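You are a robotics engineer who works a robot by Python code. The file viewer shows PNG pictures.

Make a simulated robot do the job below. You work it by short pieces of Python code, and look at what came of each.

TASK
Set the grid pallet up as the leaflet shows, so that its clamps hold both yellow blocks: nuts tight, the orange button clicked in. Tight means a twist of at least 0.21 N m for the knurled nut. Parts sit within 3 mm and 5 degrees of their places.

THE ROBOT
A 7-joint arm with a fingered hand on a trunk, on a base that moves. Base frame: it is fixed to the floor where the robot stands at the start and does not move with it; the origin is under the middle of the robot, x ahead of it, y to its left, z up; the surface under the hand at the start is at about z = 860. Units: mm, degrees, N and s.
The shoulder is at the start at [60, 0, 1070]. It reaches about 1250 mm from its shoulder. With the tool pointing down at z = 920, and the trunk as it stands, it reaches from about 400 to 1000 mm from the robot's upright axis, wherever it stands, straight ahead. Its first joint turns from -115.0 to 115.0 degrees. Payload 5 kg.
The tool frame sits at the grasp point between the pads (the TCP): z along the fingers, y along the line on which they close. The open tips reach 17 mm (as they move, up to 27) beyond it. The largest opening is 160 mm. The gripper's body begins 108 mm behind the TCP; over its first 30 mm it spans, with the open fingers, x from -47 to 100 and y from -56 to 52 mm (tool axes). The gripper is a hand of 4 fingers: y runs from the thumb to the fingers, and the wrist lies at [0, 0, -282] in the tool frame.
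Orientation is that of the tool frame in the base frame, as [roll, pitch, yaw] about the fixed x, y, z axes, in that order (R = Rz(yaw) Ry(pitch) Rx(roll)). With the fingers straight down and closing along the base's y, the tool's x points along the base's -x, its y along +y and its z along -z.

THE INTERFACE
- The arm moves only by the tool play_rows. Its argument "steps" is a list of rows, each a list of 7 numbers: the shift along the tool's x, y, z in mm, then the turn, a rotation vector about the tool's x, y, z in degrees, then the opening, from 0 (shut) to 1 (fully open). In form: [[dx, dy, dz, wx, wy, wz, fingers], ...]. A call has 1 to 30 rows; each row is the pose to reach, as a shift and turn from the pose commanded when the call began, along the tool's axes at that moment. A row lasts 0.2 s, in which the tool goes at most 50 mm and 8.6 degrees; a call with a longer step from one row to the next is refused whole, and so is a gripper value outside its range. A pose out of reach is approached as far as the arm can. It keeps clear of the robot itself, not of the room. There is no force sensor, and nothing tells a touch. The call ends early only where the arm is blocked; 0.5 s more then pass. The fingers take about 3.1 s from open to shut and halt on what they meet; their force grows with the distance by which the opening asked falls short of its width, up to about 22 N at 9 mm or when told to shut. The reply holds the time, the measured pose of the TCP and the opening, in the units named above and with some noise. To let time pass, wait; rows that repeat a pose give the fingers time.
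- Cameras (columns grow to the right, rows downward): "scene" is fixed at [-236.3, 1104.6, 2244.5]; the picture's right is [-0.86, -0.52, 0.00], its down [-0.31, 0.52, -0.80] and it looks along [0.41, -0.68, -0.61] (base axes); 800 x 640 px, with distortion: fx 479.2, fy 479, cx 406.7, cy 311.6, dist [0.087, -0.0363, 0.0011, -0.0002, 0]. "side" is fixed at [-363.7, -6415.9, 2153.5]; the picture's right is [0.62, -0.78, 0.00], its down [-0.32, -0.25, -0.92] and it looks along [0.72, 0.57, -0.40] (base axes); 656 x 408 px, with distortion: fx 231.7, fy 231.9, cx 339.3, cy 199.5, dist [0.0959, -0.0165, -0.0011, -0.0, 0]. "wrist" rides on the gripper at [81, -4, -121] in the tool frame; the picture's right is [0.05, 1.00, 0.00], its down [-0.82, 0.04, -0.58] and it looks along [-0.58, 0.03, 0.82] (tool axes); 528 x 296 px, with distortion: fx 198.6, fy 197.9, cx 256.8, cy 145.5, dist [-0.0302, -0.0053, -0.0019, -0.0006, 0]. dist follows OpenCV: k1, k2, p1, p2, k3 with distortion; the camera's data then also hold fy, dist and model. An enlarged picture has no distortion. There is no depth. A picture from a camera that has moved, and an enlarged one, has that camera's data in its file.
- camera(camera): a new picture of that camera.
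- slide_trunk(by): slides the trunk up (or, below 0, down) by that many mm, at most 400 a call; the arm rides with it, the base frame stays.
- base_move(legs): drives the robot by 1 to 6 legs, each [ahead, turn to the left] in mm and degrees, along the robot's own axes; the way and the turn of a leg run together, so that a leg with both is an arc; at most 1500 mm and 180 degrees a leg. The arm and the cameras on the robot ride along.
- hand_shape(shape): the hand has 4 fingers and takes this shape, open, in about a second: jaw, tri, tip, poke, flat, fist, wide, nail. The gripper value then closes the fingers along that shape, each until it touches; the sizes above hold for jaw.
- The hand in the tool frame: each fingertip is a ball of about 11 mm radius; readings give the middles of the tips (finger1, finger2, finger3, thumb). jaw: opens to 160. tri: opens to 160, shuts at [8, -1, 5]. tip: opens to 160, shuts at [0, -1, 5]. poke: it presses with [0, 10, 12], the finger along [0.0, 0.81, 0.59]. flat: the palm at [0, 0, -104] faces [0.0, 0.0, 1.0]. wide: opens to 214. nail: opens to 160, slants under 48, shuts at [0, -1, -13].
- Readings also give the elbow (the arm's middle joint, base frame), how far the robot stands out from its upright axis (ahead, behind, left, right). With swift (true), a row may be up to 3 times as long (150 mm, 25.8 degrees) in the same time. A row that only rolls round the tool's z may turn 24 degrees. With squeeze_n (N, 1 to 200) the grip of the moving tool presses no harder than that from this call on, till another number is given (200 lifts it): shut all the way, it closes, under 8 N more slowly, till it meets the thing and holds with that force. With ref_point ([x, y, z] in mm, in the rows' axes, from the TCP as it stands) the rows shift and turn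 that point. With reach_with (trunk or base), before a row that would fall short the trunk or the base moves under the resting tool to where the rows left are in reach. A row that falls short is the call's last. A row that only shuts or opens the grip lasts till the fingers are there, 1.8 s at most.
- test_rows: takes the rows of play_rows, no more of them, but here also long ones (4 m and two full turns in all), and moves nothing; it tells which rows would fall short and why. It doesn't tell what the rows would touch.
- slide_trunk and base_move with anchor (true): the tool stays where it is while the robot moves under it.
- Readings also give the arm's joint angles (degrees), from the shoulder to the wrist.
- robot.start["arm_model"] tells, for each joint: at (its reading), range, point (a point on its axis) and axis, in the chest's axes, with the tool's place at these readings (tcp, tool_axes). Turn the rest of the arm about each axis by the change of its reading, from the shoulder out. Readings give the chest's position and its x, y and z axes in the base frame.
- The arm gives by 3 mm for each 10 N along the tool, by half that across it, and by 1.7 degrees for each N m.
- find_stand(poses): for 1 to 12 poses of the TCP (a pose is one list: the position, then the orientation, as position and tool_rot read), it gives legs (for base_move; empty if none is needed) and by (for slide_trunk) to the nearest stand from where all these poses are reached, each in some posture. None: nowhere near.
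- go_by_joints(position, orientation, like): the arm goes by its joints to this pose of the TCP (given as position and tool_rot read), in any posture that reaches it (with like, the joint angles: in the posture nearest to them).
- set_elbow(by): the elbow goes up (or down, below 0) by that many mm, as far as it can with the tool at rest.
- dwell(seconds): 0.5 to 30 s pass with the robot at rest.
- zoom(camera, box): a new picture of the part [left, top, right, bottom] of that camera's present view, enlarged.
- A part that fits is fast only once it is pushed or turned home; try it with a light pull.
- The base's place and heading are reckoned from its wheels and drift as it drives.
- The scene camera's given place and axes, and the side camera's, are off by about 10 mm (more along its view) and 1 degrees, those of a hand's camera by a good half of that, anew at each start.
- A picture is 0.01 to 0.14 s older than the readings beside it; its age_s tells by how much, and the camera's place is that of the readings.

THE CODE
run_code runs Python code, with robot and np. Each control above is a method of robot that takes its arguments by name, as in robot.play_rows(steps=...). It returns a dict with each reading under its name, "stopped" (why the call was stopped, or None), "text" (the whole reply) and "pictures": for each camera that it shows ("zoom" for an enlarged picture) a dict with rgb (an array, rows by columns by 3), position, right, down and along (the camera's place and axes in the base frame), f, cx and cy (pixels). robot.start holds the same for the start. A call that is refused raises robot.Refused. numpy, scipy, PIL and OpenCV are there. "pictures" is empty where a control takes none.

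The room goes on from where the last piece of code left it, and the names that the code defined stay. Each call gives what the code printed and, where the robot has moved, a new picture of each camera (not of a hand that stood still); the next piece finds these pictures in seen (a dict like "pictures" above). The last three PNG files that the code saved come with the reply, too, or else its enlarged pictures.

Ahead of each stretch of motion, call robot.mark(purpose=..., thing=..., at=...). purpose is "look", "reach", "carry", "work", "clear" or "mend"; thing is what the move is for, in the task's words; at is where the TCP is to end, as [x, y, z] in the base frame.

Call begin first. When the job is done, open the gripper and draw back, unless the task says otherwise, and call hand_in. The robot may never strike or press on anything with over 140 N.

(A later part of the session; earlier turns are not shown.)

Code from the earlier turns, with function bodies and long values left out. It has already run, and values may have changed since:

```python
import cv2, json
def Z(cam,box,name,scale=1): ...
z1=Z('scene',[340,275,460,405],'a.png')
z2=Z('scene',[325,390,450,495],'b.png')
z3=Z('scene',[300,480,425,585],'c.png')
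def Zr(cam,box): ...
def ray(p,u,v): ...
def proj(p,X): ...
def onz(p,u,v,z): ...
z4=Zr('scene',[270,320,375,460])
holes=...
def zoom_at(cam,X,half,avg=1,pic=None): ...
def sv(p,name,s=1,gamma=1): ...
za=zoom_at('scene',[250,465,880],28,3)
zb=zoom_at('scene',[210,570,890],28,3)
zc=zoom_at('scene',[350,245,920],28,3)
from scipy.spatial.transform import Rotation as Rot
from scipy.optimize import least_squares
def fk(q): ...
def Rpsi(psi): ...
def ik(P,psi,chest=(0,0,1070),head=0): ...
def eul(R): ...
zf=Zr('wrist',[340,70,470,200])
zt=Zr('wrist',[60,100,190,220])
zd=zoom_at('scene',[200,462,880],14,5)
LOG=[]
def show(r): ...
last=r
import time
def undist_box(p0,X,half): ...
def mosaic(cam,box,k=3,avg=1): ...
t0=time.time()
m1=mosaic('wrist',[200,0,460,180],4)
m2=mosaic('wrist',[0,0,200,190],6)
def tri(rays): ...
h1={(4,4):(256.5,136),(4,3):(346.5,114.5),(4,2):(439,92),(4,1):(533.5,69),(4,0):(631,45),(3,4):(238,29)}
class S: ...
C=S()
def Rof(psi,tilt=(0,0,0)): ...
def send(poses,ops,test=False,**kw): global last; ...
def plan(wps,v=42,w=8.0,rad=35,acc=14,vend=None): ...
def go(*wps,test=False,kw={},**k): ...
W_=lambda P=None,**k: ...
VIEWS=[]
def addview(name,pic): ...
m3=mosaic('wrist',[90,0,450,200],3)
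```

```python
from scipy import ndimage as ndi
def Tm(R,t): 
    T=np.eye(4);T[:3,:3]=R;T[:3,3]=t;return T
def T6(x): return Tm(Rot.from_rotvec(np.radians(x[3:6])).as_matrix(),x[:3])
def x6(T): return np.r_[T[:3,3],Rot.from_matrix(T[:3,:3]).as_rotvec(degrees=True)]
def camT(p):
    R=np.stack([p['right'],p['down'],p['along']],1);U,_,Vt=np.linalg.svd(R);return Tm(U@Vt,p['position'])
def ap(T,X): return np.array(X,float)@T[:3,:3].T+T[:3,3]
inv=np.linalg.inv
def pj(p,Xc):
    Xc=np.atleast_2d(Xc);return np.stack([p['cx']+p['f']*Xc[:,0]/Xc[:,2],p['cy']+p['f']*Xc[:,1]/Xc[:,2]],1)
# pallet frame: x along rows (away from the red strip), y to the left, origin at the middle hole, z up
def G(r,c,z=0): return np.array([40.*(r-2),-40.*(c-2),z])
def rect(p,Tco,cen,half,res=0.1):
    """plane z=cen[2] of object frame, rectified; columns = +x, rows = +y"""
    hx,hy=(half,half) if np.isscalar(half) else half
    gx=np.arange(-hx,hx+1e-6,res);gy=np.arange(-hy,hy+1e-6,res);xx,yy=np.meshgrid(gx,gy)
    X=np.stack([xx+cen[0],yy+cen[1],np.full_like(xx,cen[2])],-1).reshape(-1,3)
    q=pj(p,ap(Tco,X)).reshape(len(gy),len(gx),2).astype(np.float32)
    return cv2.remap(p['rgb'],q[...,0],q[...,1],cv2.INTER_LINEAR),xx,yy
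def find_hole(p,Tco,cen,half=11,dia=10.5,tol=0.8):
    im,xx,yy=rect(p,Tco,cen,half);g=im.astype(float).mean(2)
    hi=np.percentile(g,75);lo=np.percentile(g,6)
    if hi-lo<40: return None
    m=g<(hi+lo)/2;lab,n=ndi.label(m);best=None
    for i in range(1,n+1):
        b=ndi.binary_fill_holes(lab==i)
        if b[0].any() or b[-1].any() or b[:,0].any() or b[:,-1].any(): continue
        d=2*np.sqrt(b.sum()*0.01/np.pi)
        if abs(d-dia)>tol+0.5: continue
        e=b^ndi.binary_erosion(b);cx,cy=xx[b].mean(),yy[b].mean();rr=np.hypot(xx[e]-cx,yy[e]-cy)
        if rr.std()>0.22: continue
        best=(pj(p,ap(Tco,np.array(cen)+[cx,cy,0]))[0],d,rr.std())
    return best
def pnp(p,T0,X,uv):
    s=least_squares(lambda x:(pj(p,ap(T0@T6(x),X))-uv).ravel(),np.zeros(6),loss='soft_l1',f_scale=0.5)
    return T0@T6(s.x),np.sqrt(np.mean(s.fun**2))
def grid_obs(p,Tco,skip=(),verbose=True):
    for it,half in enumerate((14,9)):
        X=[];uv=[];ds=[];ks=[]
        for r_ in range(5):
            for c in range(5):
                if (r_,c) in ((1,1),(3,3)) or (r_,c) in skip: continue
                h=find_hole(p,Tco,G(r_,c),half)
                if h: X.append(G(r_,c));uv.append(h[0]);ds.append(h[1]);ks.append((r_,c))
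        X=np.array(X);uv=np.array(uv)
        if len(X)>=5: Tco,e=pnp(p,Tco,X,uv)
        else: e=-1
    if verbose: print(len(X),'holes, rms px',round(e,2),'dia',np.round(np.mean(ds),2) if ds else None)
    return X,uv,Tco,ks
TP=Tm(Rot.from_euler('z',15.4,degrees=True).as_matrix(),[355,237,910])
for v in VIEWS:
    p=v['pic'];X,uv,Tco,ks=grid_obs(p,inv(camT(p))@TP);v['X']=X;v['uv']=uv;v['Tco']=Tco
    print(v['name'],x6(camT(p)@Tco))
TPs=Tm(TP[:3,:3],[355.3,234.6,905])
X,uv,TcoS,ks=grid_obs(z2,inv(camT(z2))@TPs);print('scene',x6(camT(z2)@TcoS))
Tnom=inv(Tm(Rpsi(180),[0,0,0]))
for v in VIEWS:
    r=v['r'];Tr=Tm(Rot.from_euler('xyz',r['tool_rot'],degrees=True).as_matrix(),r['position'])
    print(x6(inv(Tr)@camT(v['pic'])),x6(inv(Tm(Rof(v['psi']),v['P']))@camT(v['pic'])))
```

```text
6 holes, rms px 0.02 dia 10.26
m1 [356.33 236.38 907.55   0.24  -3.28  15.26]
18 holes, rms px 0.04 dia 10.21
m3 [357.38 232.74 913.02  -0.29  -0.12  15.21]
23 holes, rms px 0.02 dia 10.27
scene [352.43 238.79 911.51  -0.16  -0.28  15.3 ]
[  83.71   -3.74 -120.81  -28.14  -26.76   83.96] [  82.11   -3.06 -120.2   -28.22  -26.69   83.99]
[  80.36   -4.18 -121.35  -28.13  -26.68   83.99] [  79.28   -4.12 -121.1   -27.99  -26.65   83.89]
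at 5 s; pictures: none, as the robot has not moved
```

```python
r=go(W_([207,441,950],psi=105.3))
m4=mosaic('wrist',[100,0,440,240],3); sv(m4,'a.png',1,0.7); v=addview('m4',m4)
print(m4['position'],C.P+C.R@[81,-4,-121])
f1=Zr('wrist',[205,100,315,162]); sv(f1,'b.png',2,0.6)
```

```text
t 7.2 pos [207.9, 442.9, 950.5] rot [180.0, 0.1, 105.4] open 24.2 stopped None
  tips [[30.2, 125.1, -15.4], [-0.2, 22.7, 6.7], [-29.9, 124.5, -14.8], [-0.3, -25.1, 4.8]] q [-27.8, 17.9, 35.5, 122.2, -14.8, 44.1, 57.5]
  cmd [207. 441. 950.] 105.3 [0. 0. 0.]
[ 183.1  519.2 1071.2] [ 181.77  518.07 1071.  ]
at 7 s; pictures: scene, wrist, side, a.png, b.png
```

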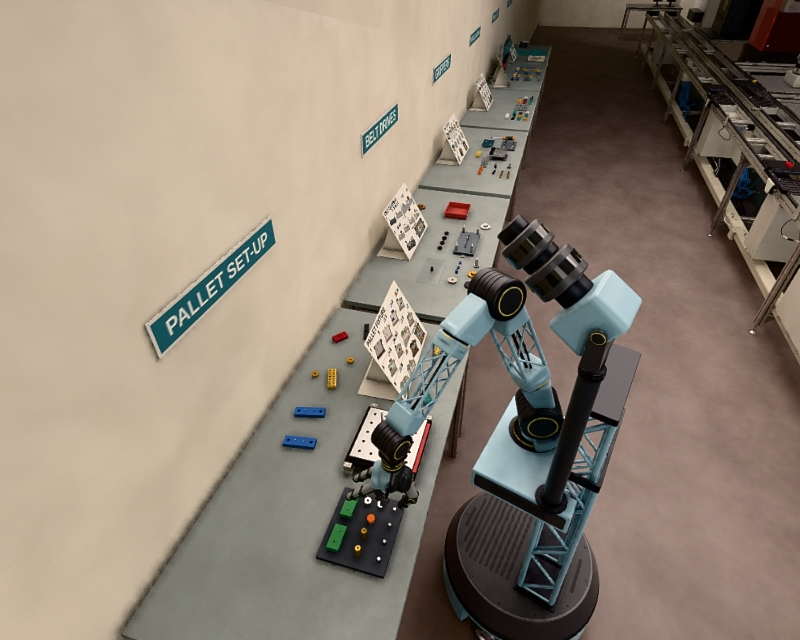

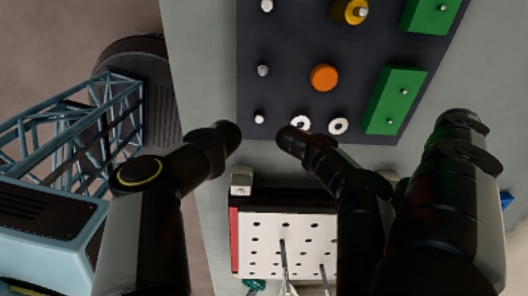

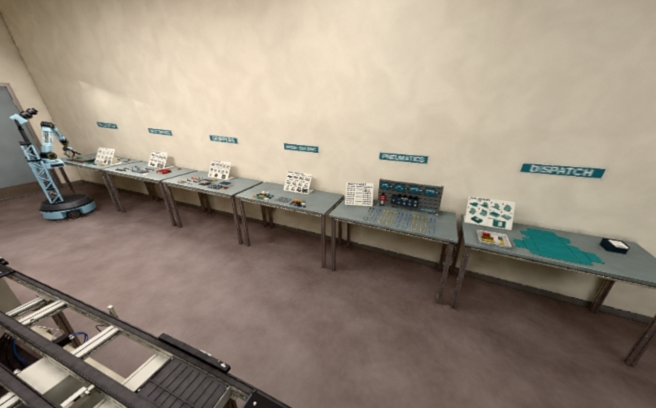

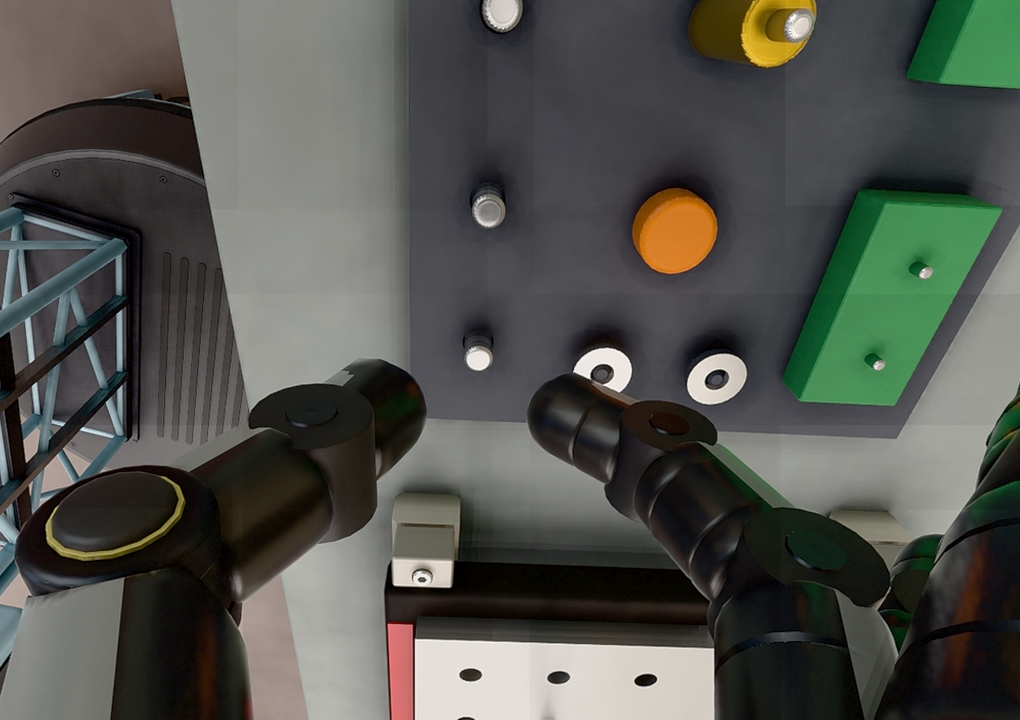

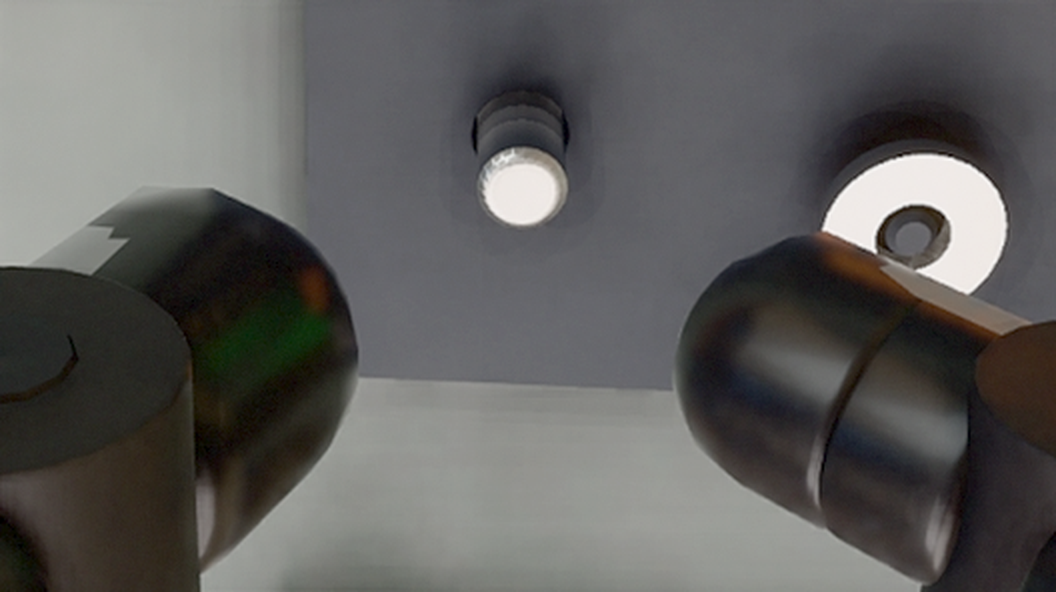

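```python
m5=mosaic('wrist',[220,195,350,290],5); addview('m5',m5); v=VIEWS[-1]
TP=Tm(Rot.from_euler('z',15.3,degrees=True).as_matrix(),[356,234,912])
X,uv,Tco,ks=grid_obs(m5,inv(camT(m5))@TP);v['X']=X;v['uv']=uv;v['Tco']=Tco; print(x6(camT(m5)@Tco))
def edge_circle(p,c,r,a0,a1,sr=8,sign=0,n=60):
    g=cv2.GaussianBlur((p['rgb'].astype(np.float32)/255)**0.5,(0,0),0.8)
    pts=[]
    for a in np.radians(np.linspace(a0,a1,n)):
        t=np.arange(r-sr,r+sr,0.25);x=c[0]+t*np.cos(a);y=c[1]+t*np.sin(a)
        prof=np.stack([ndi.map_coordinates(g[...,k],[y,x],order=3) for k in range(3)],1)
        d=np.gradient(prof,axis=0);d=np.linalg.norm(d,axis=1) if sign==0 else sign*d.sum(1)
        i=np.argmax(d);pts.append((x[i],y[i]))
    return np.array(pts)
def sphere_fit(p,pts):
    D=np.c_[(pts[:,0]-p['cx'])/p['f'],(pts[:,1]-p['cy'])/p['f'],np.ones(len(pts))];D/=np.linalg.norm(D,axis=1)[:,None]
    def f(x):
        a=np.r_[x[:2],1];a/=np.linalg.norm(a);return (np.arccos(D@a)-x[2])*p['f']
    m=D.mean(0);s=least_squares(f,[m[0]/m[2],m[1]/m[2],0.08],loss='soft_l1',f_scale=0.3)
    a=np.r_[s.x[:2],1];return a/np.linalg.norm(a),s.x[2],np.median(np.abs(s.fun))
pf=edge_circle(f1,(405,184),67,125,255,8,1); pt=edge_circle(f1,(96,175),82,-75,40,8,1)
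im=((f1['rgb']/255.)**0.5*255).astype(np.uint8);im=cv2.resize(im,None,fx=2,fy=2,interpolation=cv2.INTER_CUBIC)
for q in np.r_[pf,pt]: cv2.circle(im,(int(q[0]*2+.5),int(q[1]*2+.5)),1,(255,0,0),-1)
sv(im,'a.png')
TC0=inv(Tm(Rot.from_euler('xyz',last['tool_rot'],degrees=True).as_matrix(),last['position']))@camT(f1);TC0[:3,3]=[81,-4,-121]
print(x6(TC0))
for pts,rr in ((pf,11),(pt,13)):
    a,ang,e=sphere_fit(f1,pts);print(a,ang,e,ap(TC0,a*rr/np.sin(ang)), 'r at 150:',150*np.sin(ang))
pf2=edge_circle(m1,(700,577),62,140,270,8,1)
a,ang,e=sphere_fit(m1,pf2);print(a,ang,e,ap(TC0,a*11/np.sin(ang)))
im=((m1['rgb']/255.)**0.5*255).astype(np.uint8)
for q in pf2: cv2.circle(im,(int(q[0]+.5),int(q[1]+.5)),1,(255,0,0),-1)
sv(im[450:720,550:900],'b.png',2)
sv(m5,'c.png')
```

```text
15 holes, rms px 0.04 dia 10.25
[357.51 232.12 913.1    0.1    0.11  15.16]
[  81.     -4.   -121.    -28.02  -26.59   84.17]
[ 0.16 -0.03  0.99] 0.06729682612429859 0.19674032301999894 [-5.85 26.79 14.15] r at 150: 10.086906191510879
[-0.16 -0.04  0.99] 0.08330721808384567 0.3592853856707202 [ -3.49 -24.29   8.84] r at 150: 12.481633732189138
[ 0.51 -0.01  0.86] 0.059620768966153814 0.363482417869019 [-3.99 94.39 10.06]
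at 7 s; pictures: a.png, b.png, c.png
```

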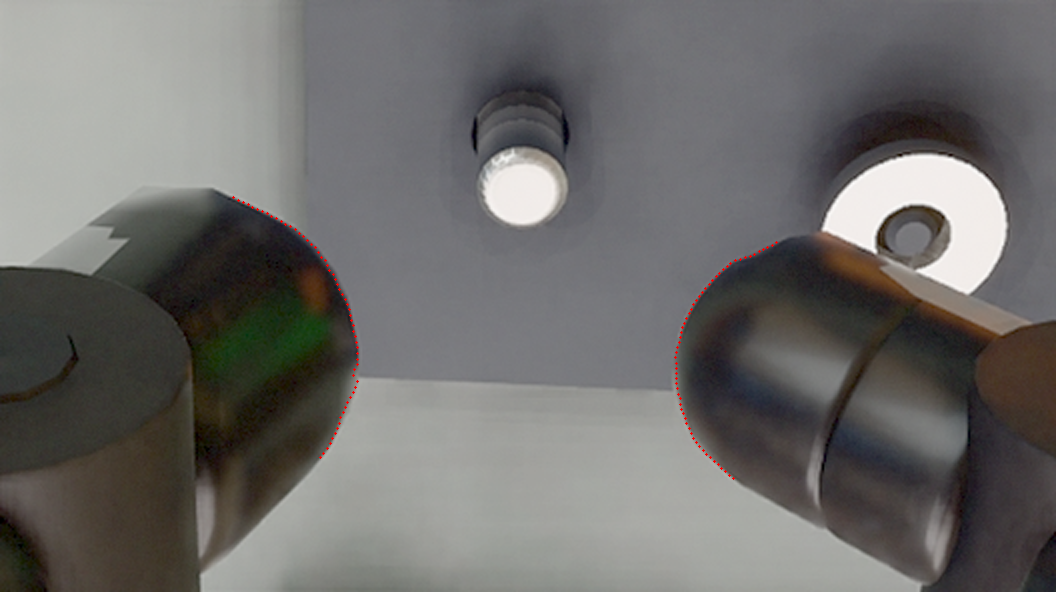

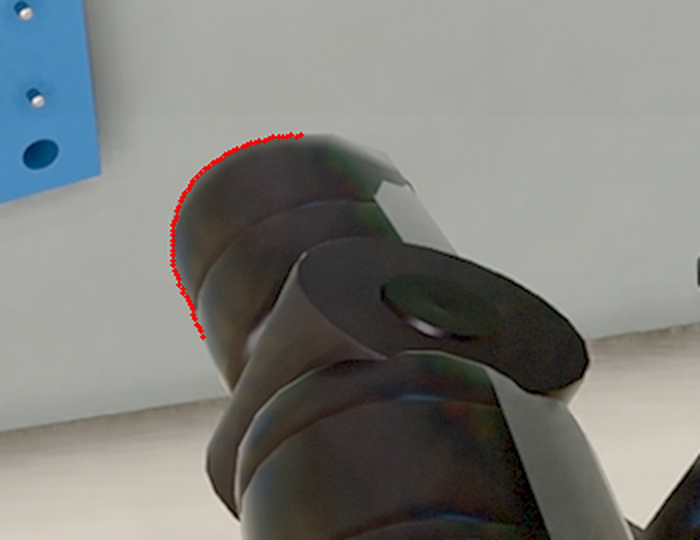

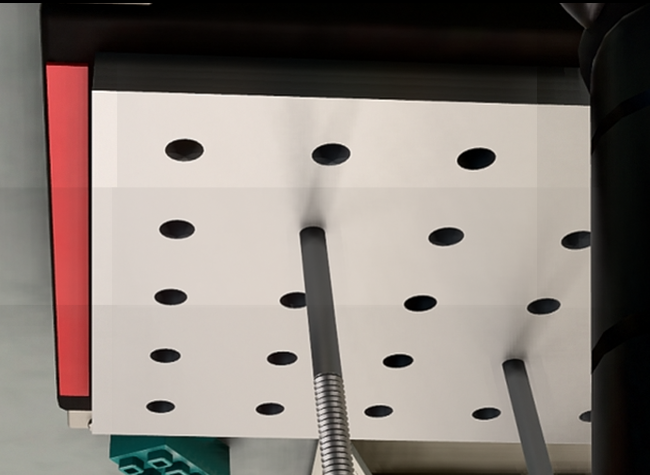

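```python
TIPOBS=[]
TIPOBS.append((f1,pf,np.array([0,22.7,6.7]),0)); TIPOBS.append((f1,pt,np.array([0,-25.1,4.8]),1))
TIPOBS.append((m1,pf2[12:],np.array([0,90.8,7.3]),0))
e1=edge_circle(zf,(226,94),41,160,290,7,1); e2=edge_circle(zf,(186,170),34,160,280,6,1); e3=edge_circle(zf,(153,228),27,160,280,6,1); e4=edge_circle(zt,(296,86),46,-110,10,7,1)
TIPOBS+= [(zf,e1,np.array([30,90.3,7.2]),0),(zf,e2,np.array([0,90.8,7.3]),0),(zf,e3,np.array([-30,90.3,7.1]),0),(zt,e4,np.array([0,-92.6,4.4]),1)]
ims=[]
for p,es in ((zf,np.r_[e1,e2,e3]),(zt,e4)):
    im=((p['rgb']/255.)**0.5*255).astype(np.uint8);im=cv2.resize(im,None,fx=2,fy=2,interpolation=cv2.INTER_CUBIC)
    for q in es: cv2.circle(im,(int(q[0]*2+.5),int(q[1]*2+.5)),1,(255,0,0),-1)
    ims.append(im[50:550,200:750])
sv(np.hstack(ims),'a.png')
def dirs_(p,pts):
    pts=np.atleast_2d(np.array(pts,float));D=np.c_[(pts[:,0]-p['cx'])/p['f'],(pts[:,1]-p['cy'])/p['f'],np.ones(len(pts))];return D/np.linalg.norm(D,axis=1)[:,None]
# nominal camera in tool, averaged
Ts=[x6(inv(Tm(Rot.from_euler('xyz',v['r']['tool_rot'],degrees=True).as_matrix(),v['r']['position']))@camT(v['pic'])) for v in VIEWS]
print(np.array(Ts))
TC0=T6(np.r_[81,-4,-121,np.mean(Ts,0)[3:]])
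def tool_est(v):
    r=v['r']
    Ta=Tm(Rot.from_euler('xyz',r['tool_rot'],degrees=True).as_matrix(),r['position']);Tb=camT(v['pic'])@inv(TC0);Tc=Tm(Rof(v['psi'],v['tilt']),v['P'])
    return Ta,Tb,Tc
def bundle(views,verbose=True):
    n=len(views)
    base=[]
    for v in views:
        Ta,Tb,Tc=tool_est(v); d=(x6(inv(Tc)@Ta)+x6(inv(Tc)@Tb))/3; base.append(Tc@T6(d))
    def f(x):
        TC=TC0@T6(x[:6]);TPp=Tm(Rot.from_euler('z',x[9],degrees=True).as_matrix(),x[6:9]);res=[x[:3]/4,x[3:6]/0.4,[(x[10]-10.7)/0.3,(x[11]-12.7)/0.3]]
        for i,v in enumerate(views):
            d=x[12+6*i:18+6*i];Tt=base[i]@T6(d);res+=[d[:3]/0.6,d[3:]/0.08]
            res.append((pj(v['pic'],ap(inv(Tt@TC)@TPp,v['X']))-v['uv']).ravel()/0.15)
        for p,pts,c,k in TIPOBS:
            D=dirs_(p,pts);cc=ap(inv(TC),c);res.append((np.linalg.norm(np.cross(D,cc),axis=1)-x[10+k])/0.3/np.sqrt(len(D)/3))
        return np.concatenate(res)
    x0=np.r_[np.zeros(6),357,233,913,15.2,10.7,12.7,np.zeros(6*n)]
    s=least_squares(f,x0);x=s.x;sd=np.sqrt(np.diag(inv(s.jac.T@s.jac)))
    TC=TC0@T6(x[:6]);TPp=Tm(Rot.from_euler('z',x[9],degrees=True).as_matrix(),x[6:9])
    if verbose:
        print('cost',2*s.cost,'x',x[:12],'\nsd',sd[:12]);print('TC',x6(TC))
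        for i,v in enumerate(views): print(v['name'],'true-cmd (tool axes)',x6(inv(tool_est(v)[2])@base[i]@T6(x[12+6*i:18+6*i])))
    return TC,TPp,x
TC,TP,xb=bundle([v for v in VIEWS if 'X' in v])
for p,pts,c,k in TIPOBS:
    D=dirs_(p,pts);cc=ap(inv(TC),c);e=np.linalg.norm(np.cross(D,cc),axis=1)-xb[10+k];print(c,e[::10])
```

```text
[[  83.71   -3.74 -120.81  -28.14  -26.76   83.96]
 [  80.36   -4.18 -121.35  -28.13  -26.68   83.99]
 [  79.94   -3.65 -120.84  -28.02  -26.59   84.17]
 [  79.94   -3.65 -120.84  -28.02  -26.59   84.17]]
cost 50.6504047323537 x [ -2.48  -0.74  -1.63   0.07   0.26  -0.2  355.01 233.62 913.75  15.48  10.31  12.46] 
sd [0.34 0.21 0.35 0.06 0.08 0.08 0.45 0.4  0.48 0.1  0.17 0.19]
TC [  82.41   -6.55 -121.91  -28.14  -26.44   83.81]
m1 true-cmd (tool axes) [-0.47  0.42  0.05 -0.05 -0.05  0.03]
m3 true-cmd (tool axes) [-1.06  0.64 -0.27  0.06  0.2  -0.13]
m5 true-cmd (tool axes) [ 0.84  0.2   0.51 -0.02 -0.2  -0.02]
[ 0.  22.7  6.7] [-0.09 -0.33 -0.6  -0.61 -0.5  -0.26]
[  0.  -25.1   4.8] [ 0.16 -0.22 -0.3  -0.35 -0.18 -0.41]
[ 0.  90.8  7.3] [ 0.57  0.22  0.18 -0.11 -0.22]
[30.  90.3  7.2] [-0.21 -0.21  0.    0.13  0.19  0.2 ]
[ 0.  90.8  7.3] [0.8  0.45 0.27 0.09 0.8  0.15]
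[-30.   90.3   7.1] [ 0.52  0.07 -0.1  -0.29 -0.39 -0.42]
[  0.  -92.6   4.4] [0.63 0.19 0.02 0.2  0.02 0.08]
at 7 s; pictures: a.png
```

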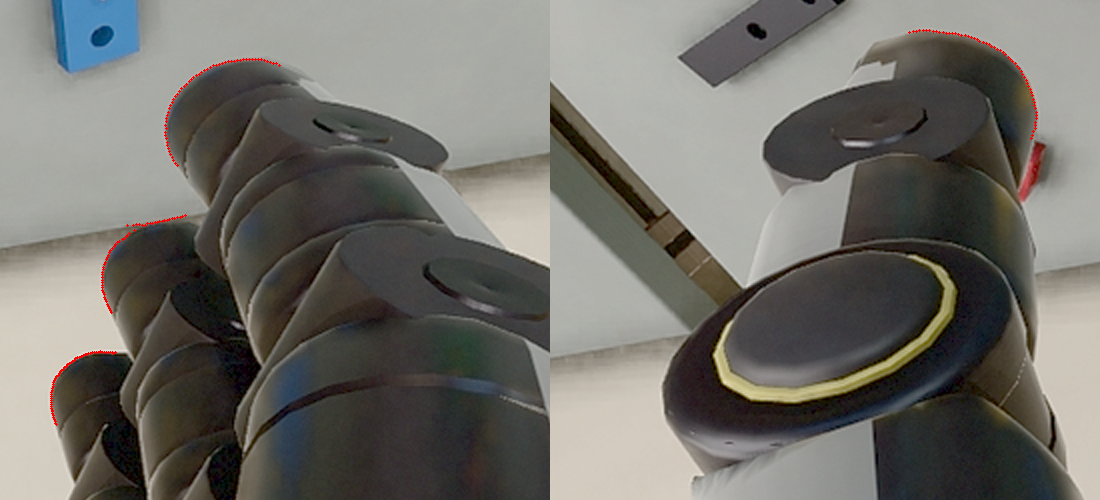

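```python
TIPOBS[0]=(f1,pf,np.array([0,23.3,6.7]),0);TIPOBS[1]=(f1,pt,np.array([0,-25.6,4.8]),1)
TIPOBS[4]=(zf,e2[:32],np.array([0,90.8,7.3]),0)
TC,TP,xb=bundle([v for v in VIEWS if 'X' in v])
def Tcmd(): return Tm(C.R,C.P)
def wz(X,half=44,avg=1,tool=False):
    """wrist zoom round a world (or tool) point; pic['T'] = camera pose in the world by the commanded pose"""
    T=Tcmd()@TC; Xc=ap(inv(TC),X) if tool else ap(inv(T),X)
    p0=robot.start['pictures']['wrist'];q=dict(p0,position=np.zeros(3),right=np.array([1.,0,0]),down=np.array([0,1.,0]),along=np.array([0,0,1.]))
    box=undist_box(q,Xc,half);ps=[Zr('wrist',box) for i in range(avg)]
    p=dict(ps[0]);p['rgb']=np.mean([a['rgb'] for a in ps],0).astype(np.uint8);p['T']=T;p['Tt']=Tcmd();return p
def wm(box,k):
    p=mosaic('wrist',box,k);p['T']=Tcmd()@TC;p['Tt']=Tcmd();return p
# scene camera, set by the pallet
def scene_pose():
    X,uv,Tco,ks=grid_obs(z2,inv(camT(z2))@TPs);return TP@inv(Tco)
TS=scene_pose()
def sz(X,half=25,avg=1):
    p0=robot.start['pictures']['scene'];q=dict(p0,position=TS[:3,3],right=TS[:3,0],down=TS[:3,1],along=TS[:3,2])
    box=undist_box(q,X,half);ps=[Zr('scene',box) for i in range(avg)]
    p=dict(ps[0]);p['rgb']=np.mean([a['rgb'] for a in ps],0).astype(np.uint8);p['T']=TS;return p
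def PJ(p,X): return pj(p,ap(inv(p['T']),np.atleast_2d(X)))
def RAY(p,u,v): return p['T'][:3,3],p['T'][:3,:3]@dirs_(p,[u,v])[0]
def ONZ(p,u,v,z):
    o,d=RAY(p,u,v);return o+d*(z-o[2])/d[2]
def circ(c,r,a0=0,a1=360,n=48,R=np.eye(3)):
    a=np.radians(np.linspace(a0,a1,n));return np.array(c)+np.c_[r*np.cos(a),r*np.sin(a),0*a]@R.T
def line(a,b,n=16): return np.linspace(np.array(a,float),np.array(b,float),n)
def azim(c,cam): return np.degrees(np.arctan2(cam[1]-c[1],cam[0]-c[0]))
def cyl_sides(c,r,z0,z1,cam,n=12,R=np.eye(3)):
    c=np.array(c,float);d=R.T@(cam-c);a=np.arctan2(d[1],d[0]);b=np.arccos(r/np.hypot(d[0],d[1]))
    return [c+line([r*np.cos(a+s*b),r*np.sin(a+s*b),z0],[r*np.cos(a+s*b),r*np.sin(a+s*b),z1],n)@R.T for s in (1,-1)]
def draw(p,curves,s=1,gamma=0.6,pts=None,col=(255,0,0)):
    im=((p['rgb']/255.)**gamma*255).astype(np.uint8)
    if s!=1: im=cv2.resize(im,None,fx=s,fy=s,interpolation=cv2.INTER_CUBIC)
    im=np.ascontiguousarray(im)
    for cu in curves:
        q=((PJ(p,cu)+0.5)*s-0.5)
        for a in q:
            if np.all(np.abs(a)<1e4): cv2.circle(im,(int(a[0]*16),int(a[1]*16)),18,col,-1,cv2.LINE_AA,4)
    if pts is not None:
        for a in (np.array(pts).reshape(-1,2)+0.5)*s-0.5: cv2.circle(im,(int(a[0]*16),int(a[1]*16)),12,(0,255,0),-1,cv2.LINE_AA,4)
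    return im
def fit(pics,model,x0,sig,srs=(8,4,2.5),verbose=True,mask=None,thr=0.006):
    """model(x,pic)->list of 3D curves; edge search along normals, robust least squares"""
    x0=np.array(x0,float);sig=np.array(sig,float);x=x0.copy()
    gs=[cv2.GaussianBlur((p['rgb'].astype(np.float32)/255)**0.55,(0,0),0.7) for p in pics]
    for sr in srs:
        obs=[]
        for p,g in zip(pics,gs):
            Q=[];N=[]
            for cu in model(x,p):
                q=PJ(p,cu);t=np.gradient(q,axis=0);t/=np.linalg.norm(t,axis=1)[:,None]+1e-9;Q.append(q);N.append(np.c_[-t[:,1],t[:,0]])
            Q=np.vstack(Q);N=np.vstack(N);t=np.arange(-sr-0.5,sr+0.51,0.25)
            prof=0
            for o in (-1,0,1):
                S_=Q[:,None]+N[:,None]*t[None,:,None]+o*np.c_[N[:,1],-N[:,0]][:,None]
                prof=prof+cv2.remap(g,S_[...,0].astype(np.float32),S_[...,1].astype(np.float32),cv2.INTER_CUBIC,borderMode=cv2.BORDER_REPLICATE)/3
            d=np.linalg.norm(ndi.gaussian_filter1d(prof,1.5,axis=1,order=1),axis=2)*4
            i=np.argmax(d*np.exp(-0.5*(t/(1.5*sr))**2),1);st=d[np.arange(len(d)),i]
            ok=(i>1)&(i<len(t)-2)&(st>thr)&(Q[:,0]>2)&(Q[:,1]>2)&(Q[:,0]<g.shape[1]-3)&(Q[:,1]<g.shape[0]-3)
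            if mask is not None: ok&=mask(p,Q)
            obs.append((Q+N*t[i][:,None],N,ok*np.clip(st/0.03,0.3,1)))
        def f(x):
            return np.concatenate([((np.vstack([PJ(p,cu) for cu in model(x,p)])-E)*N).sum(1)*w for p,(E,N,w) in zip(pics,obs)])
        def ff(x):
            e=f(x);c=max(0.5,sr/5);e=np.sign(e)*c*np.sqrt(np.log1p((e/c)**2));return np.r_[e/1.0,(x-x0)/sig]
        s=least_squares(ff,x,x_scale=sig,diff_step=None);x=s.x
    e=f(x);n=sum((o[2]>0).sum() for o in obs)
    if verbose: print('fit',x,'sd',np.sqrt(np.diag(inv(s.jac.T@s.jac))),'n',n,'/',len(e),'med px',np.round(np.median(np.abs(e[e!=0])),2))
    fit.obs=[o[0][o[2]>0] for o in obs]
    return x
for p in (za,zb,zc,zd,z1,z2,z3,z4): p['T']=TS
for p in (m4,m5,f1): p['T']=Tcmd()@TC
er=TP[:3,0].copy();ec=-TP[:3,1].copy();ez=np.array([0,0,1.])
print([ONZ(z3,*uv,884) for uv in ((599,180),(568,275),(536,376),(501,482))])
print([ONZ(m4,*uv,884) for uv in ((479,358),(488,210),(501,10))])
wd=[wz(ONZ(m4,*uv,884),44,2) for uv in ((479,358),(488,210),(501,25))]
sv(np.vstack([np.hstack([draw(p,[],1) for p in wd])]),'a.png')
```

```text
cost 33.0088386142138 x [ -2.4   -0.97  -1.31   0.07   0.26  -0.21 355.07 233.68 913.36  15.48  10.48  12.78] 
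sd [0.34 0.21 0.35 0.06 0.08 0.08 0.45 0.4  0.48 0.1  0.17 0.19]
TC [  82.42   -6.48 -121.51  -28.15  -26.44   83.81]
m1 true-cmd (tool axes) [-0.51  0.41  0.04 -0.05 -0.05  0.03]
m3 true-cmd (tool axes) [-1.07  0.63 -0.26  0.06  0.2  -0.13]
m5 true-cmd (tool axes) [ 0.87  0.17  0.52 -0.03 -0.2  -0.02]
23 holes, rms px 0.02 dia 10.27
[array([213.11, 428.02, 884.  ]), array([199.89, 476.03, 884.  ]), array([186.19, 524.19, 884.  ]), array([173.12, 572.37, 884.  ])]
[array([213.42, 426.86, 884.  ]), array([199.61, 475.26, 884.  ]), array([186.24, 522.86, 884.  ])]
at 7 s; pictures: a.png
```

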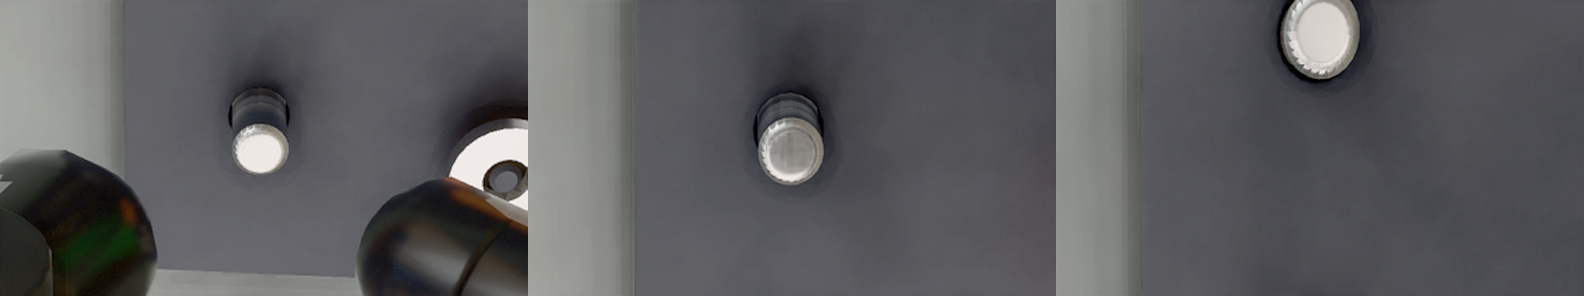

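```python
def dowel_model(c,ztop,zbase,cam,rh=5.5,R=np.eye(3),hole=True):
    c3=np.array([c[0],c[1],ztop]);a=azim(c3,cam);out=[]
    out.append(circ(c3+[0,0,-1.0],5,a+95,a+265,24))
    out+=cyl_sides(c3,5,-2,zbase-ztop+6,cam,8)
    if hole: out.append(circ([c[0],c[1],zbase],rh,a-110,a+110,30))
    return out
def mdl(x,p):
    cam=p['T'][:3,3];d=np.array([np.cos(np.radians(x[2]+90)),np.sin(np.radians(x[2]+90))])
    i=p['i'];cs=dowel_model(x[:2]+50*i*d,x[3],x[3]-x[4],cam,x[5])
    return cs if i<2 else [circ(np.r_[x[:2]+50*i*d,x[3]-1],5,0,360,40)]
for i,p in enumerate(wd): p['i']=i
xd=fit(wd,mdl,[213.4,427.2,15.6,884,14,5.5],[3,3,1,3,2,.3])
sv(np.hstack([draw(p,mdl(xd,p),3,pts=o)[0:650,500:1100] for p,o in zip(wd,fit.obs)]),'a.png')
```

```text
fit [213.17 426.98  15.45 885.    13.58   5.56] sd [0.04 0.04 0.04 0.16 0.24 0.05] n 169 / 180 med px 0.55
at 7 s; pictures: a.png
```

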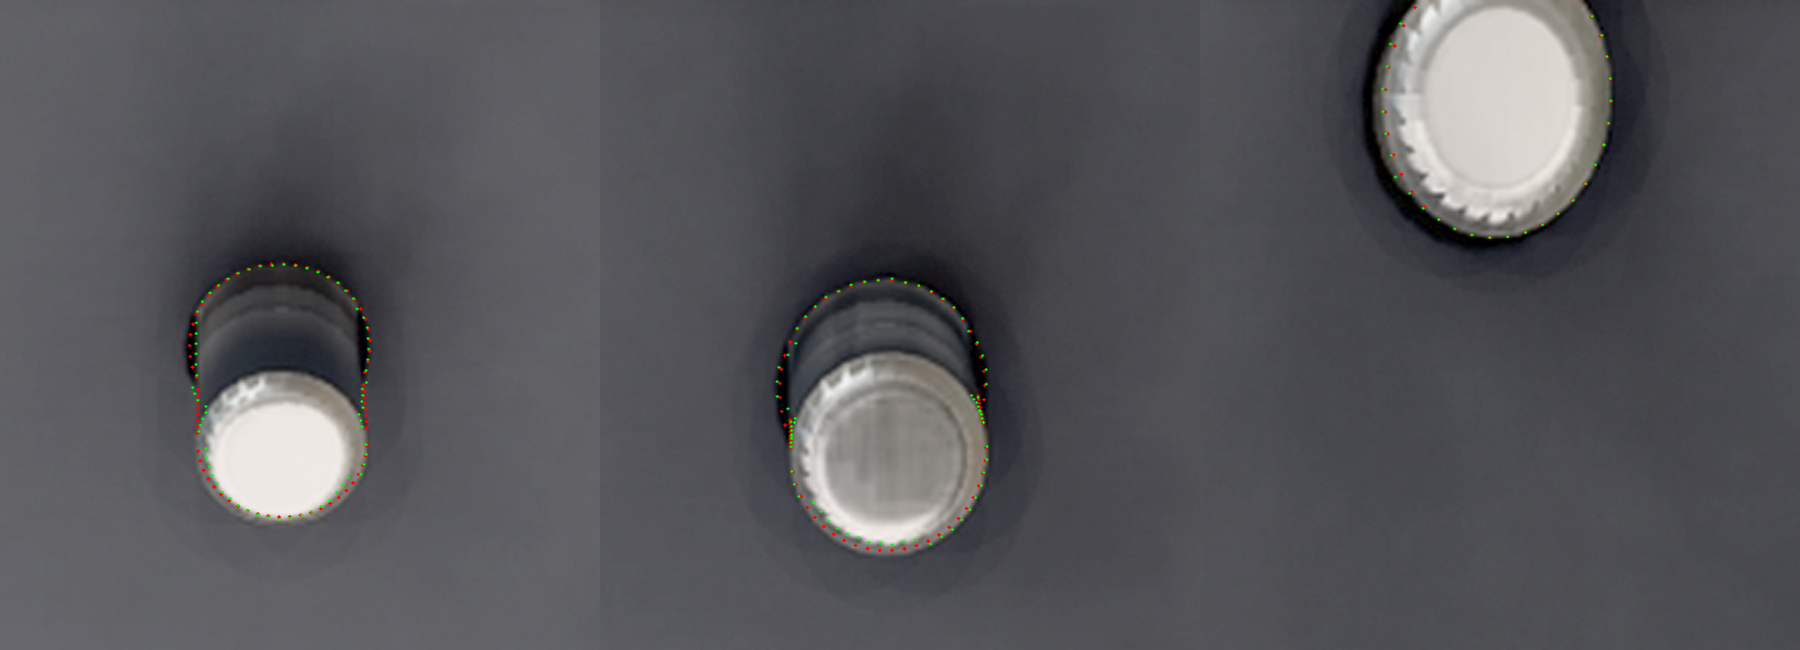

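```python
def washer_model(c,zt,cam,ro=10.5,ri=4.2,th=4,full=True):
    c3=np.array([c[0],c[1],zt]);a=azim(c3,cam)
    return [circ(c3,ro,0,360,48),circ(c3,ri,0,360,24),circ(c3-[0,0,th],ro,a-60,a+60,16)]
w1s=ONZ(z3,432,128,883);w2s=ONZ(z3,514,149,883)
print(w1s,w2s,ONZ(m4,716,378,883),ONZ(m4,603,372,883))
ww=wz(w1s,44,2); 
Ty=Tm(TP[:3,:3],[213.2,427,871]); loc=lambda X: ap(inv(Ty),X)
xw=fit([ww],lambda x,p:washer_model(x[:2],x[2],p['T'][:3,3],x[3],x[4],x[5]),[*ONZ(m4,716,378,883),10.5,4.2,4],[3,3,.01,1,1,1])
print('w1',loc(xw[:3]),'w2',loc(w2s))
for n,uv,z in [('or',(452,236),887),('p1',(409,301),914),('p2',(370,405),914),('g1a',(329,117),890),('g1b',(305,176),890),('g2a',(251,307),890),('g2b',(225,373),890),('c',(290,46),871),('c',(669,145),871),('c',(533,591),871),('c',(110,466),871)]:
    print(n,loc(ONZ(z3,*uv,z)))
# finger links in the tool frame: joint caps lie near x=+13
Tt=dict(m4,T=TC)
def ONX(p,u,v,x):
    o,d=RAY(p,u,v);return o+d*(x-o[0])/d[0]
for n,uv,x in [('finger dip',(672,424),14),('dip cap edge',(622,420),13),('dip cap edge',(716,432),13),('finger pip',(812,550),15),('thumb dip',(311,415),16),('edge',(250,415),15),('edge',(372,420),15),('thumb pip',(113,515),20),('edge',(17,560),18),('edge',(215,500),18)]: print(n,ONX(Tt,*uv,x))
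sv(draw(ww,washer_model(xw[:2],xw[2],ww['T'][:3,3],*xw[3:]),2),'a.png')
```

```text
[297.86 446.96 883.  ] [257.42 435.36 883.  ] [297.64 445.97 883.  ] [257.73 435.21 883.  ]
fit [298.19 445.52 883.    10.5    4.28   3.94] sd [0.04 0.03 0.01 0.03 0.04 0.13] n 88 / 88 med px 0.04
w1 [86.85 -4.84 12.  ] w2 [44.85 -3.74 12.  ]
or [58.3  48.93 16.  ]
p1 [60.82 98.04 43.  ]
p2 [ 61.25 147.94  43.  ]
g1a [135.5    8.77  19.  ]
g1b [135.49  40.95  19.  ]
g2a [135.78 108.83  19.  ]
g2b [135.39 141.1   19.  ]
c [173.86 -33.12   0.  ]
c [-25.16 -33.3    0.  ]
c [-25.74 185.91   0.  ]
c [174.14 186.25   0.  ]
finger dip [ 14.    40.73 -16.01]
dip cap edge [ 13.    30.61 -13.81]
dip cap edge [ 13.   50.3 -16.8]
finger pip [ 15.    53.03 -53.11]
thumb dip [ 16.   -34.29 -22.01]
edge [ 15.   -46.59 -21.53]
edge [ 15.   -22.33 -21.29]
thumb pip [ 20.   -55.17 -56.74]
edge [ 18.   -65.09 -64.22]
edge [ 18.   -43.01 -50.37]
at 7 s; pictures: a.png
```

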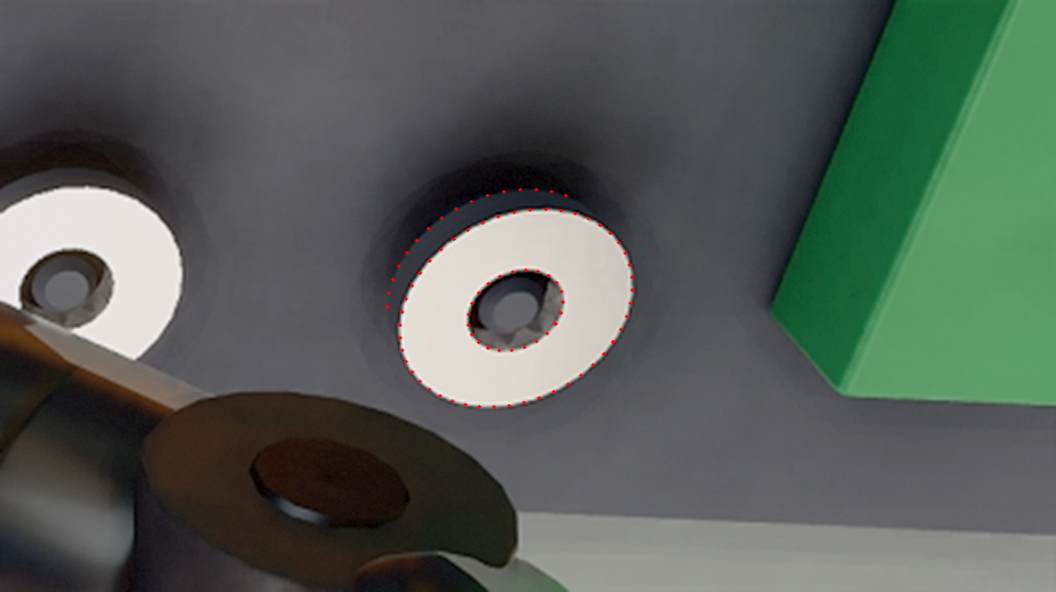

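```python
robot.mark(purpose='reach',thing='first dowel',at=[213,427,889])
r=go(W_([213.2,427,935],psi=195.4,op=22/160,rad=15),W_([213.2,427,892],v=20))
wa=wz([213.2,427,880],44,3); wb=wm([120,0,400,220],3)
sv(draw(wa,dowel_model(xd[:2],885,871.4,wa['T'][:3,3]),2),'a.png'); sv(wb,'b.png',1,0.7)
```

```text
t 10.8 pos [215.5, 427.1, 892.1] rot [-180.0, 0.1, -164.7] open 20.5 stopped None
  tips [[30.2, 125.1, -15.4], [0.5, 20.4, 5.3], [-29.9, 124.5, -14.8], [-0.1, -22.7, 4.0]] q [-14.7, 27.9, 50.4, 125.5, -33.6, 40.8, -17.0]
  cmd [213.2 427.  892. ] 195.4 [0. 0. 0.]
at 11 s; pictures: scene, wrist, side, a.png, b.png
```

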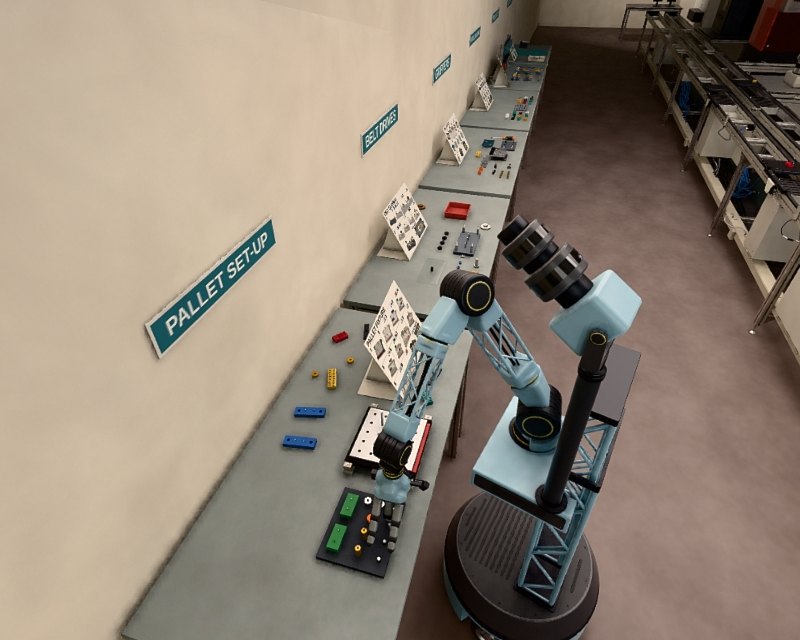

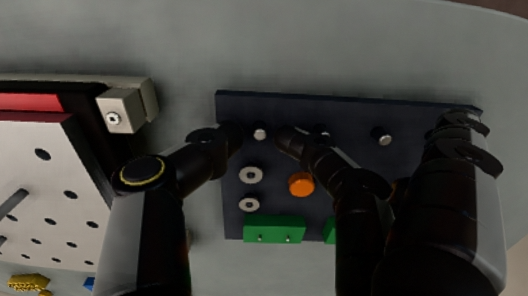

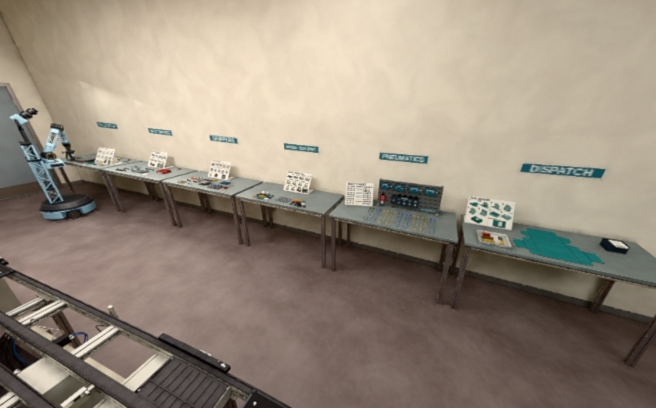

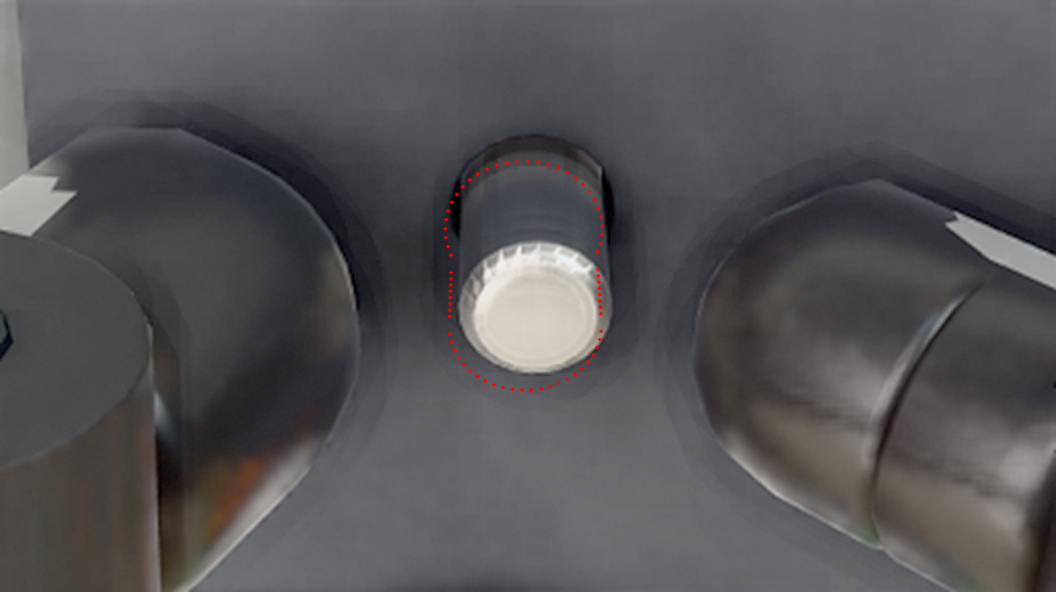

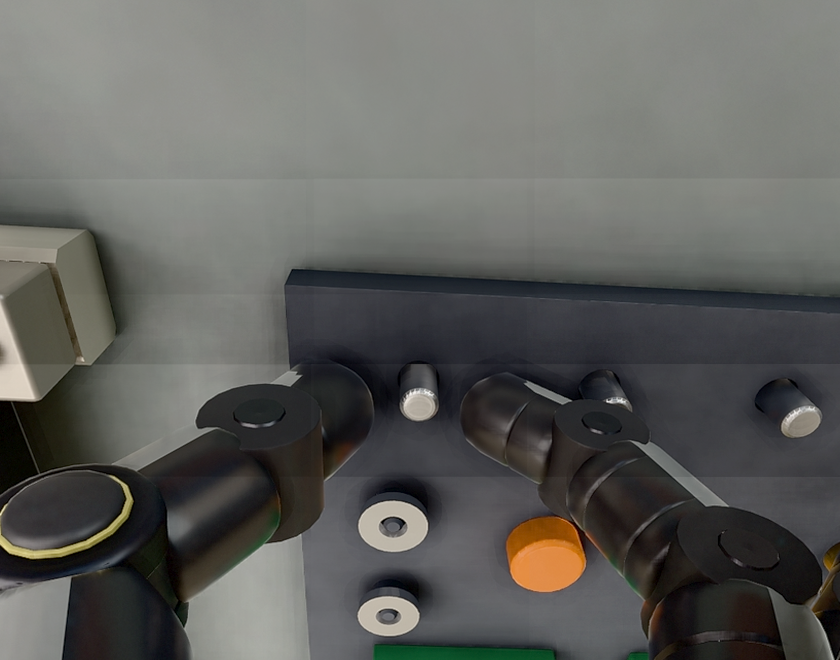

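```python
wc=wz(np.r_[xd[:2]-100*ec[:2],880],44,2)
m6=wm([0,130,130,270],4); v=addview('m6',m6)
X,uv,Tco,ks=grid_obs(m6,inv(m6['T'])@TP);v['X']=X;v['uv']=uv; print(ks,x6(m6['T']@Tco))
def mdl(x,p):
    cam=p['T'][:3,3];d=np.array([np.cos(np.radians(x[2]+90)),np.sin(np.radians(x[2]+90))]);c=x[:2]+50*p['i']*d
    c3=np.r_[c,x[3]];a=azim(c3,cam)
    return [circ(c3,3.7,a+100,a+260,16)][:0]+[circ(c3-[0,0,x[5]],5,a-80,a+80,24),circ(np.r_[c,x[3]-x[4]],5.5,a-70,a+70,24)]+cyl_sides(c3,5,-2,-9,cam,8)
wa['i']=0;wc['i']=2
x=fit([wa,wc],mdl,[212,427.2,15.5,885,14,1.2],[3,3,1,3,.5,.01],srs=(10,5,2.5))
sv(np.hstack([draw(p,mdl(x,p),3,pts=o)[100:750,500:1100] for p,o in zip([wa,wc],fit.obs)]),'a.png')
TC1,TP1,xb=bundle([v for v in VIEWS if 'X' in v])
```

```text
6 holes, rms px 0.04 dia 10.33
[(0, 0), (1, 0), (2, 0), (2, 1), (3, 1), (3, 2)] [353.55 232.97 913.44  -0.04  -0.01  15.52]
fit [211.4  427.03  15.57 885.45  14.6    1.2 ] sd [0.05 0.04 0.03 0.07 0.08 0.01] n 128 / 128 med px 0.33
cost 36.34655722350498 x [ -2.52  -0.87  -1.21   0.1    0.3   -0.23 355.09 233.46 913.28  15.52  10.51  12.75] 
sd [0.31 0.19 0.33 0.05 0.07 0.07 0.41 0.34 0.44 0.09 0.17 0.19]
TC [  82.27   -6.59 -121.49  -28.14  -26.39   83.77]
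m1 true-cmd (tool axes) [-0.6   0.31  0.08 -0.04 -0.06  0.03]
m3 true-cmd (tool axes) [-1.1   0.45 -0.26  0.07  0.18 -0.13]
m5 true-cmd (tool axes) [ 0.68 -0.02  0.52 -0.01 -0.23 -0.02]
m6 true-cmd (tool axes) [-1.54  0.08 -0.06 -0.03 -0.03  0.04]
at 11 s; pictures: a.png
```

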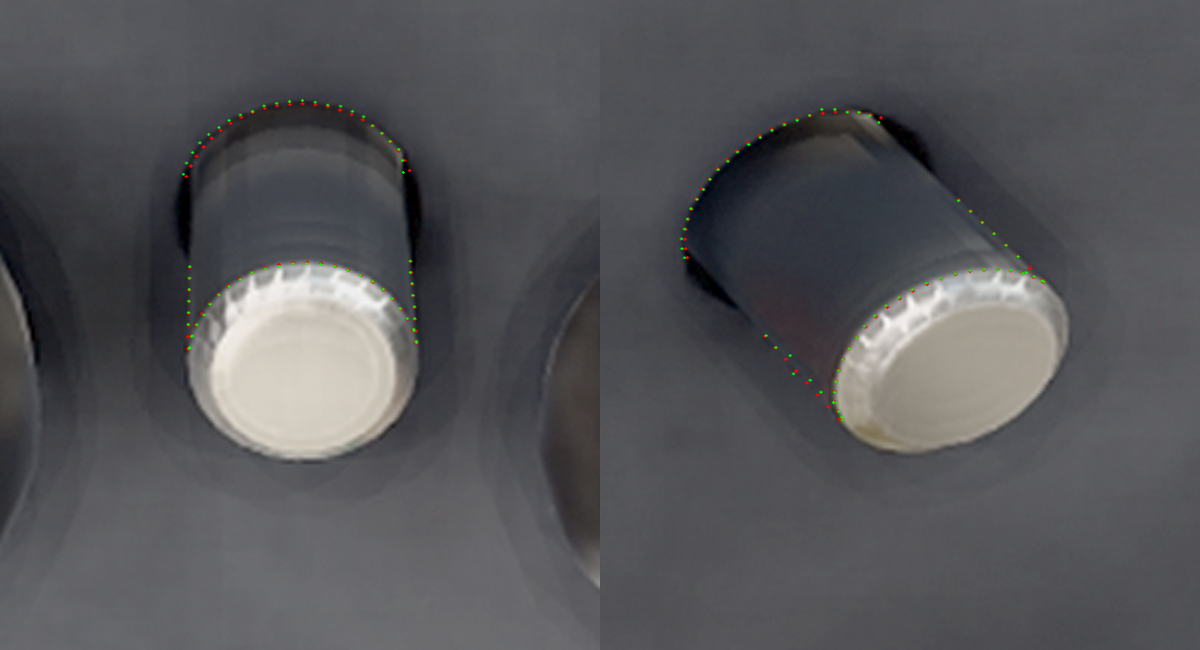

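```python
TC,TP=TC1,TP1; er=TP[:3,0].copy();ec=-TP[:3,1].copy()
def here(): return (C.P.copy(),C.psi,C.tilt.copy())
def grip(op,**kw): return send([here()],[op],**kw)
go(W_([211.4,427.0,888.3],v=4))
r=grip(0,squeeze_n=12)
wa=wz([0,0,8],44,2,tool=True); sv(wa,'a.png',2,0.6)
```

```text
t 11.4 pos [213.7, 426.3, 890.3] rot [-179.9, 0.2, -164.7] open 20.9 stopped None
  tips [[30.2, 125.1, -15.4], [0.5, 20.4, 5.3], [-29.9, 124.5, -14.8], [-0.1, -22.7, 4.0]] q [-15.0, 27.9, 50.2, 125.6, -33.8, 40.7, -16.7]
  cmd [211.4 427.  888.3] 195.4 [0. 0. 0.]
t 12.1 pos [213.0, 426.9, 890.1] rot [-179.8, 0.2, -164.7] open 8.7 stopped None
  tips [[30.2, 125.1, -15.4], [-0.2, 14.0, 7.2], [-29.9, 124.5, -14.8], [0.1, -17.4, 3.9]] q [-15.1, 27.9, 50.2, 125.7, -33.8, 40.8, -16.6]
  cmd [211.4 427.  888.3] 195.4 [0. 0. 0.]
at 12 s; pictures: scene, wrist, side, a.png
```

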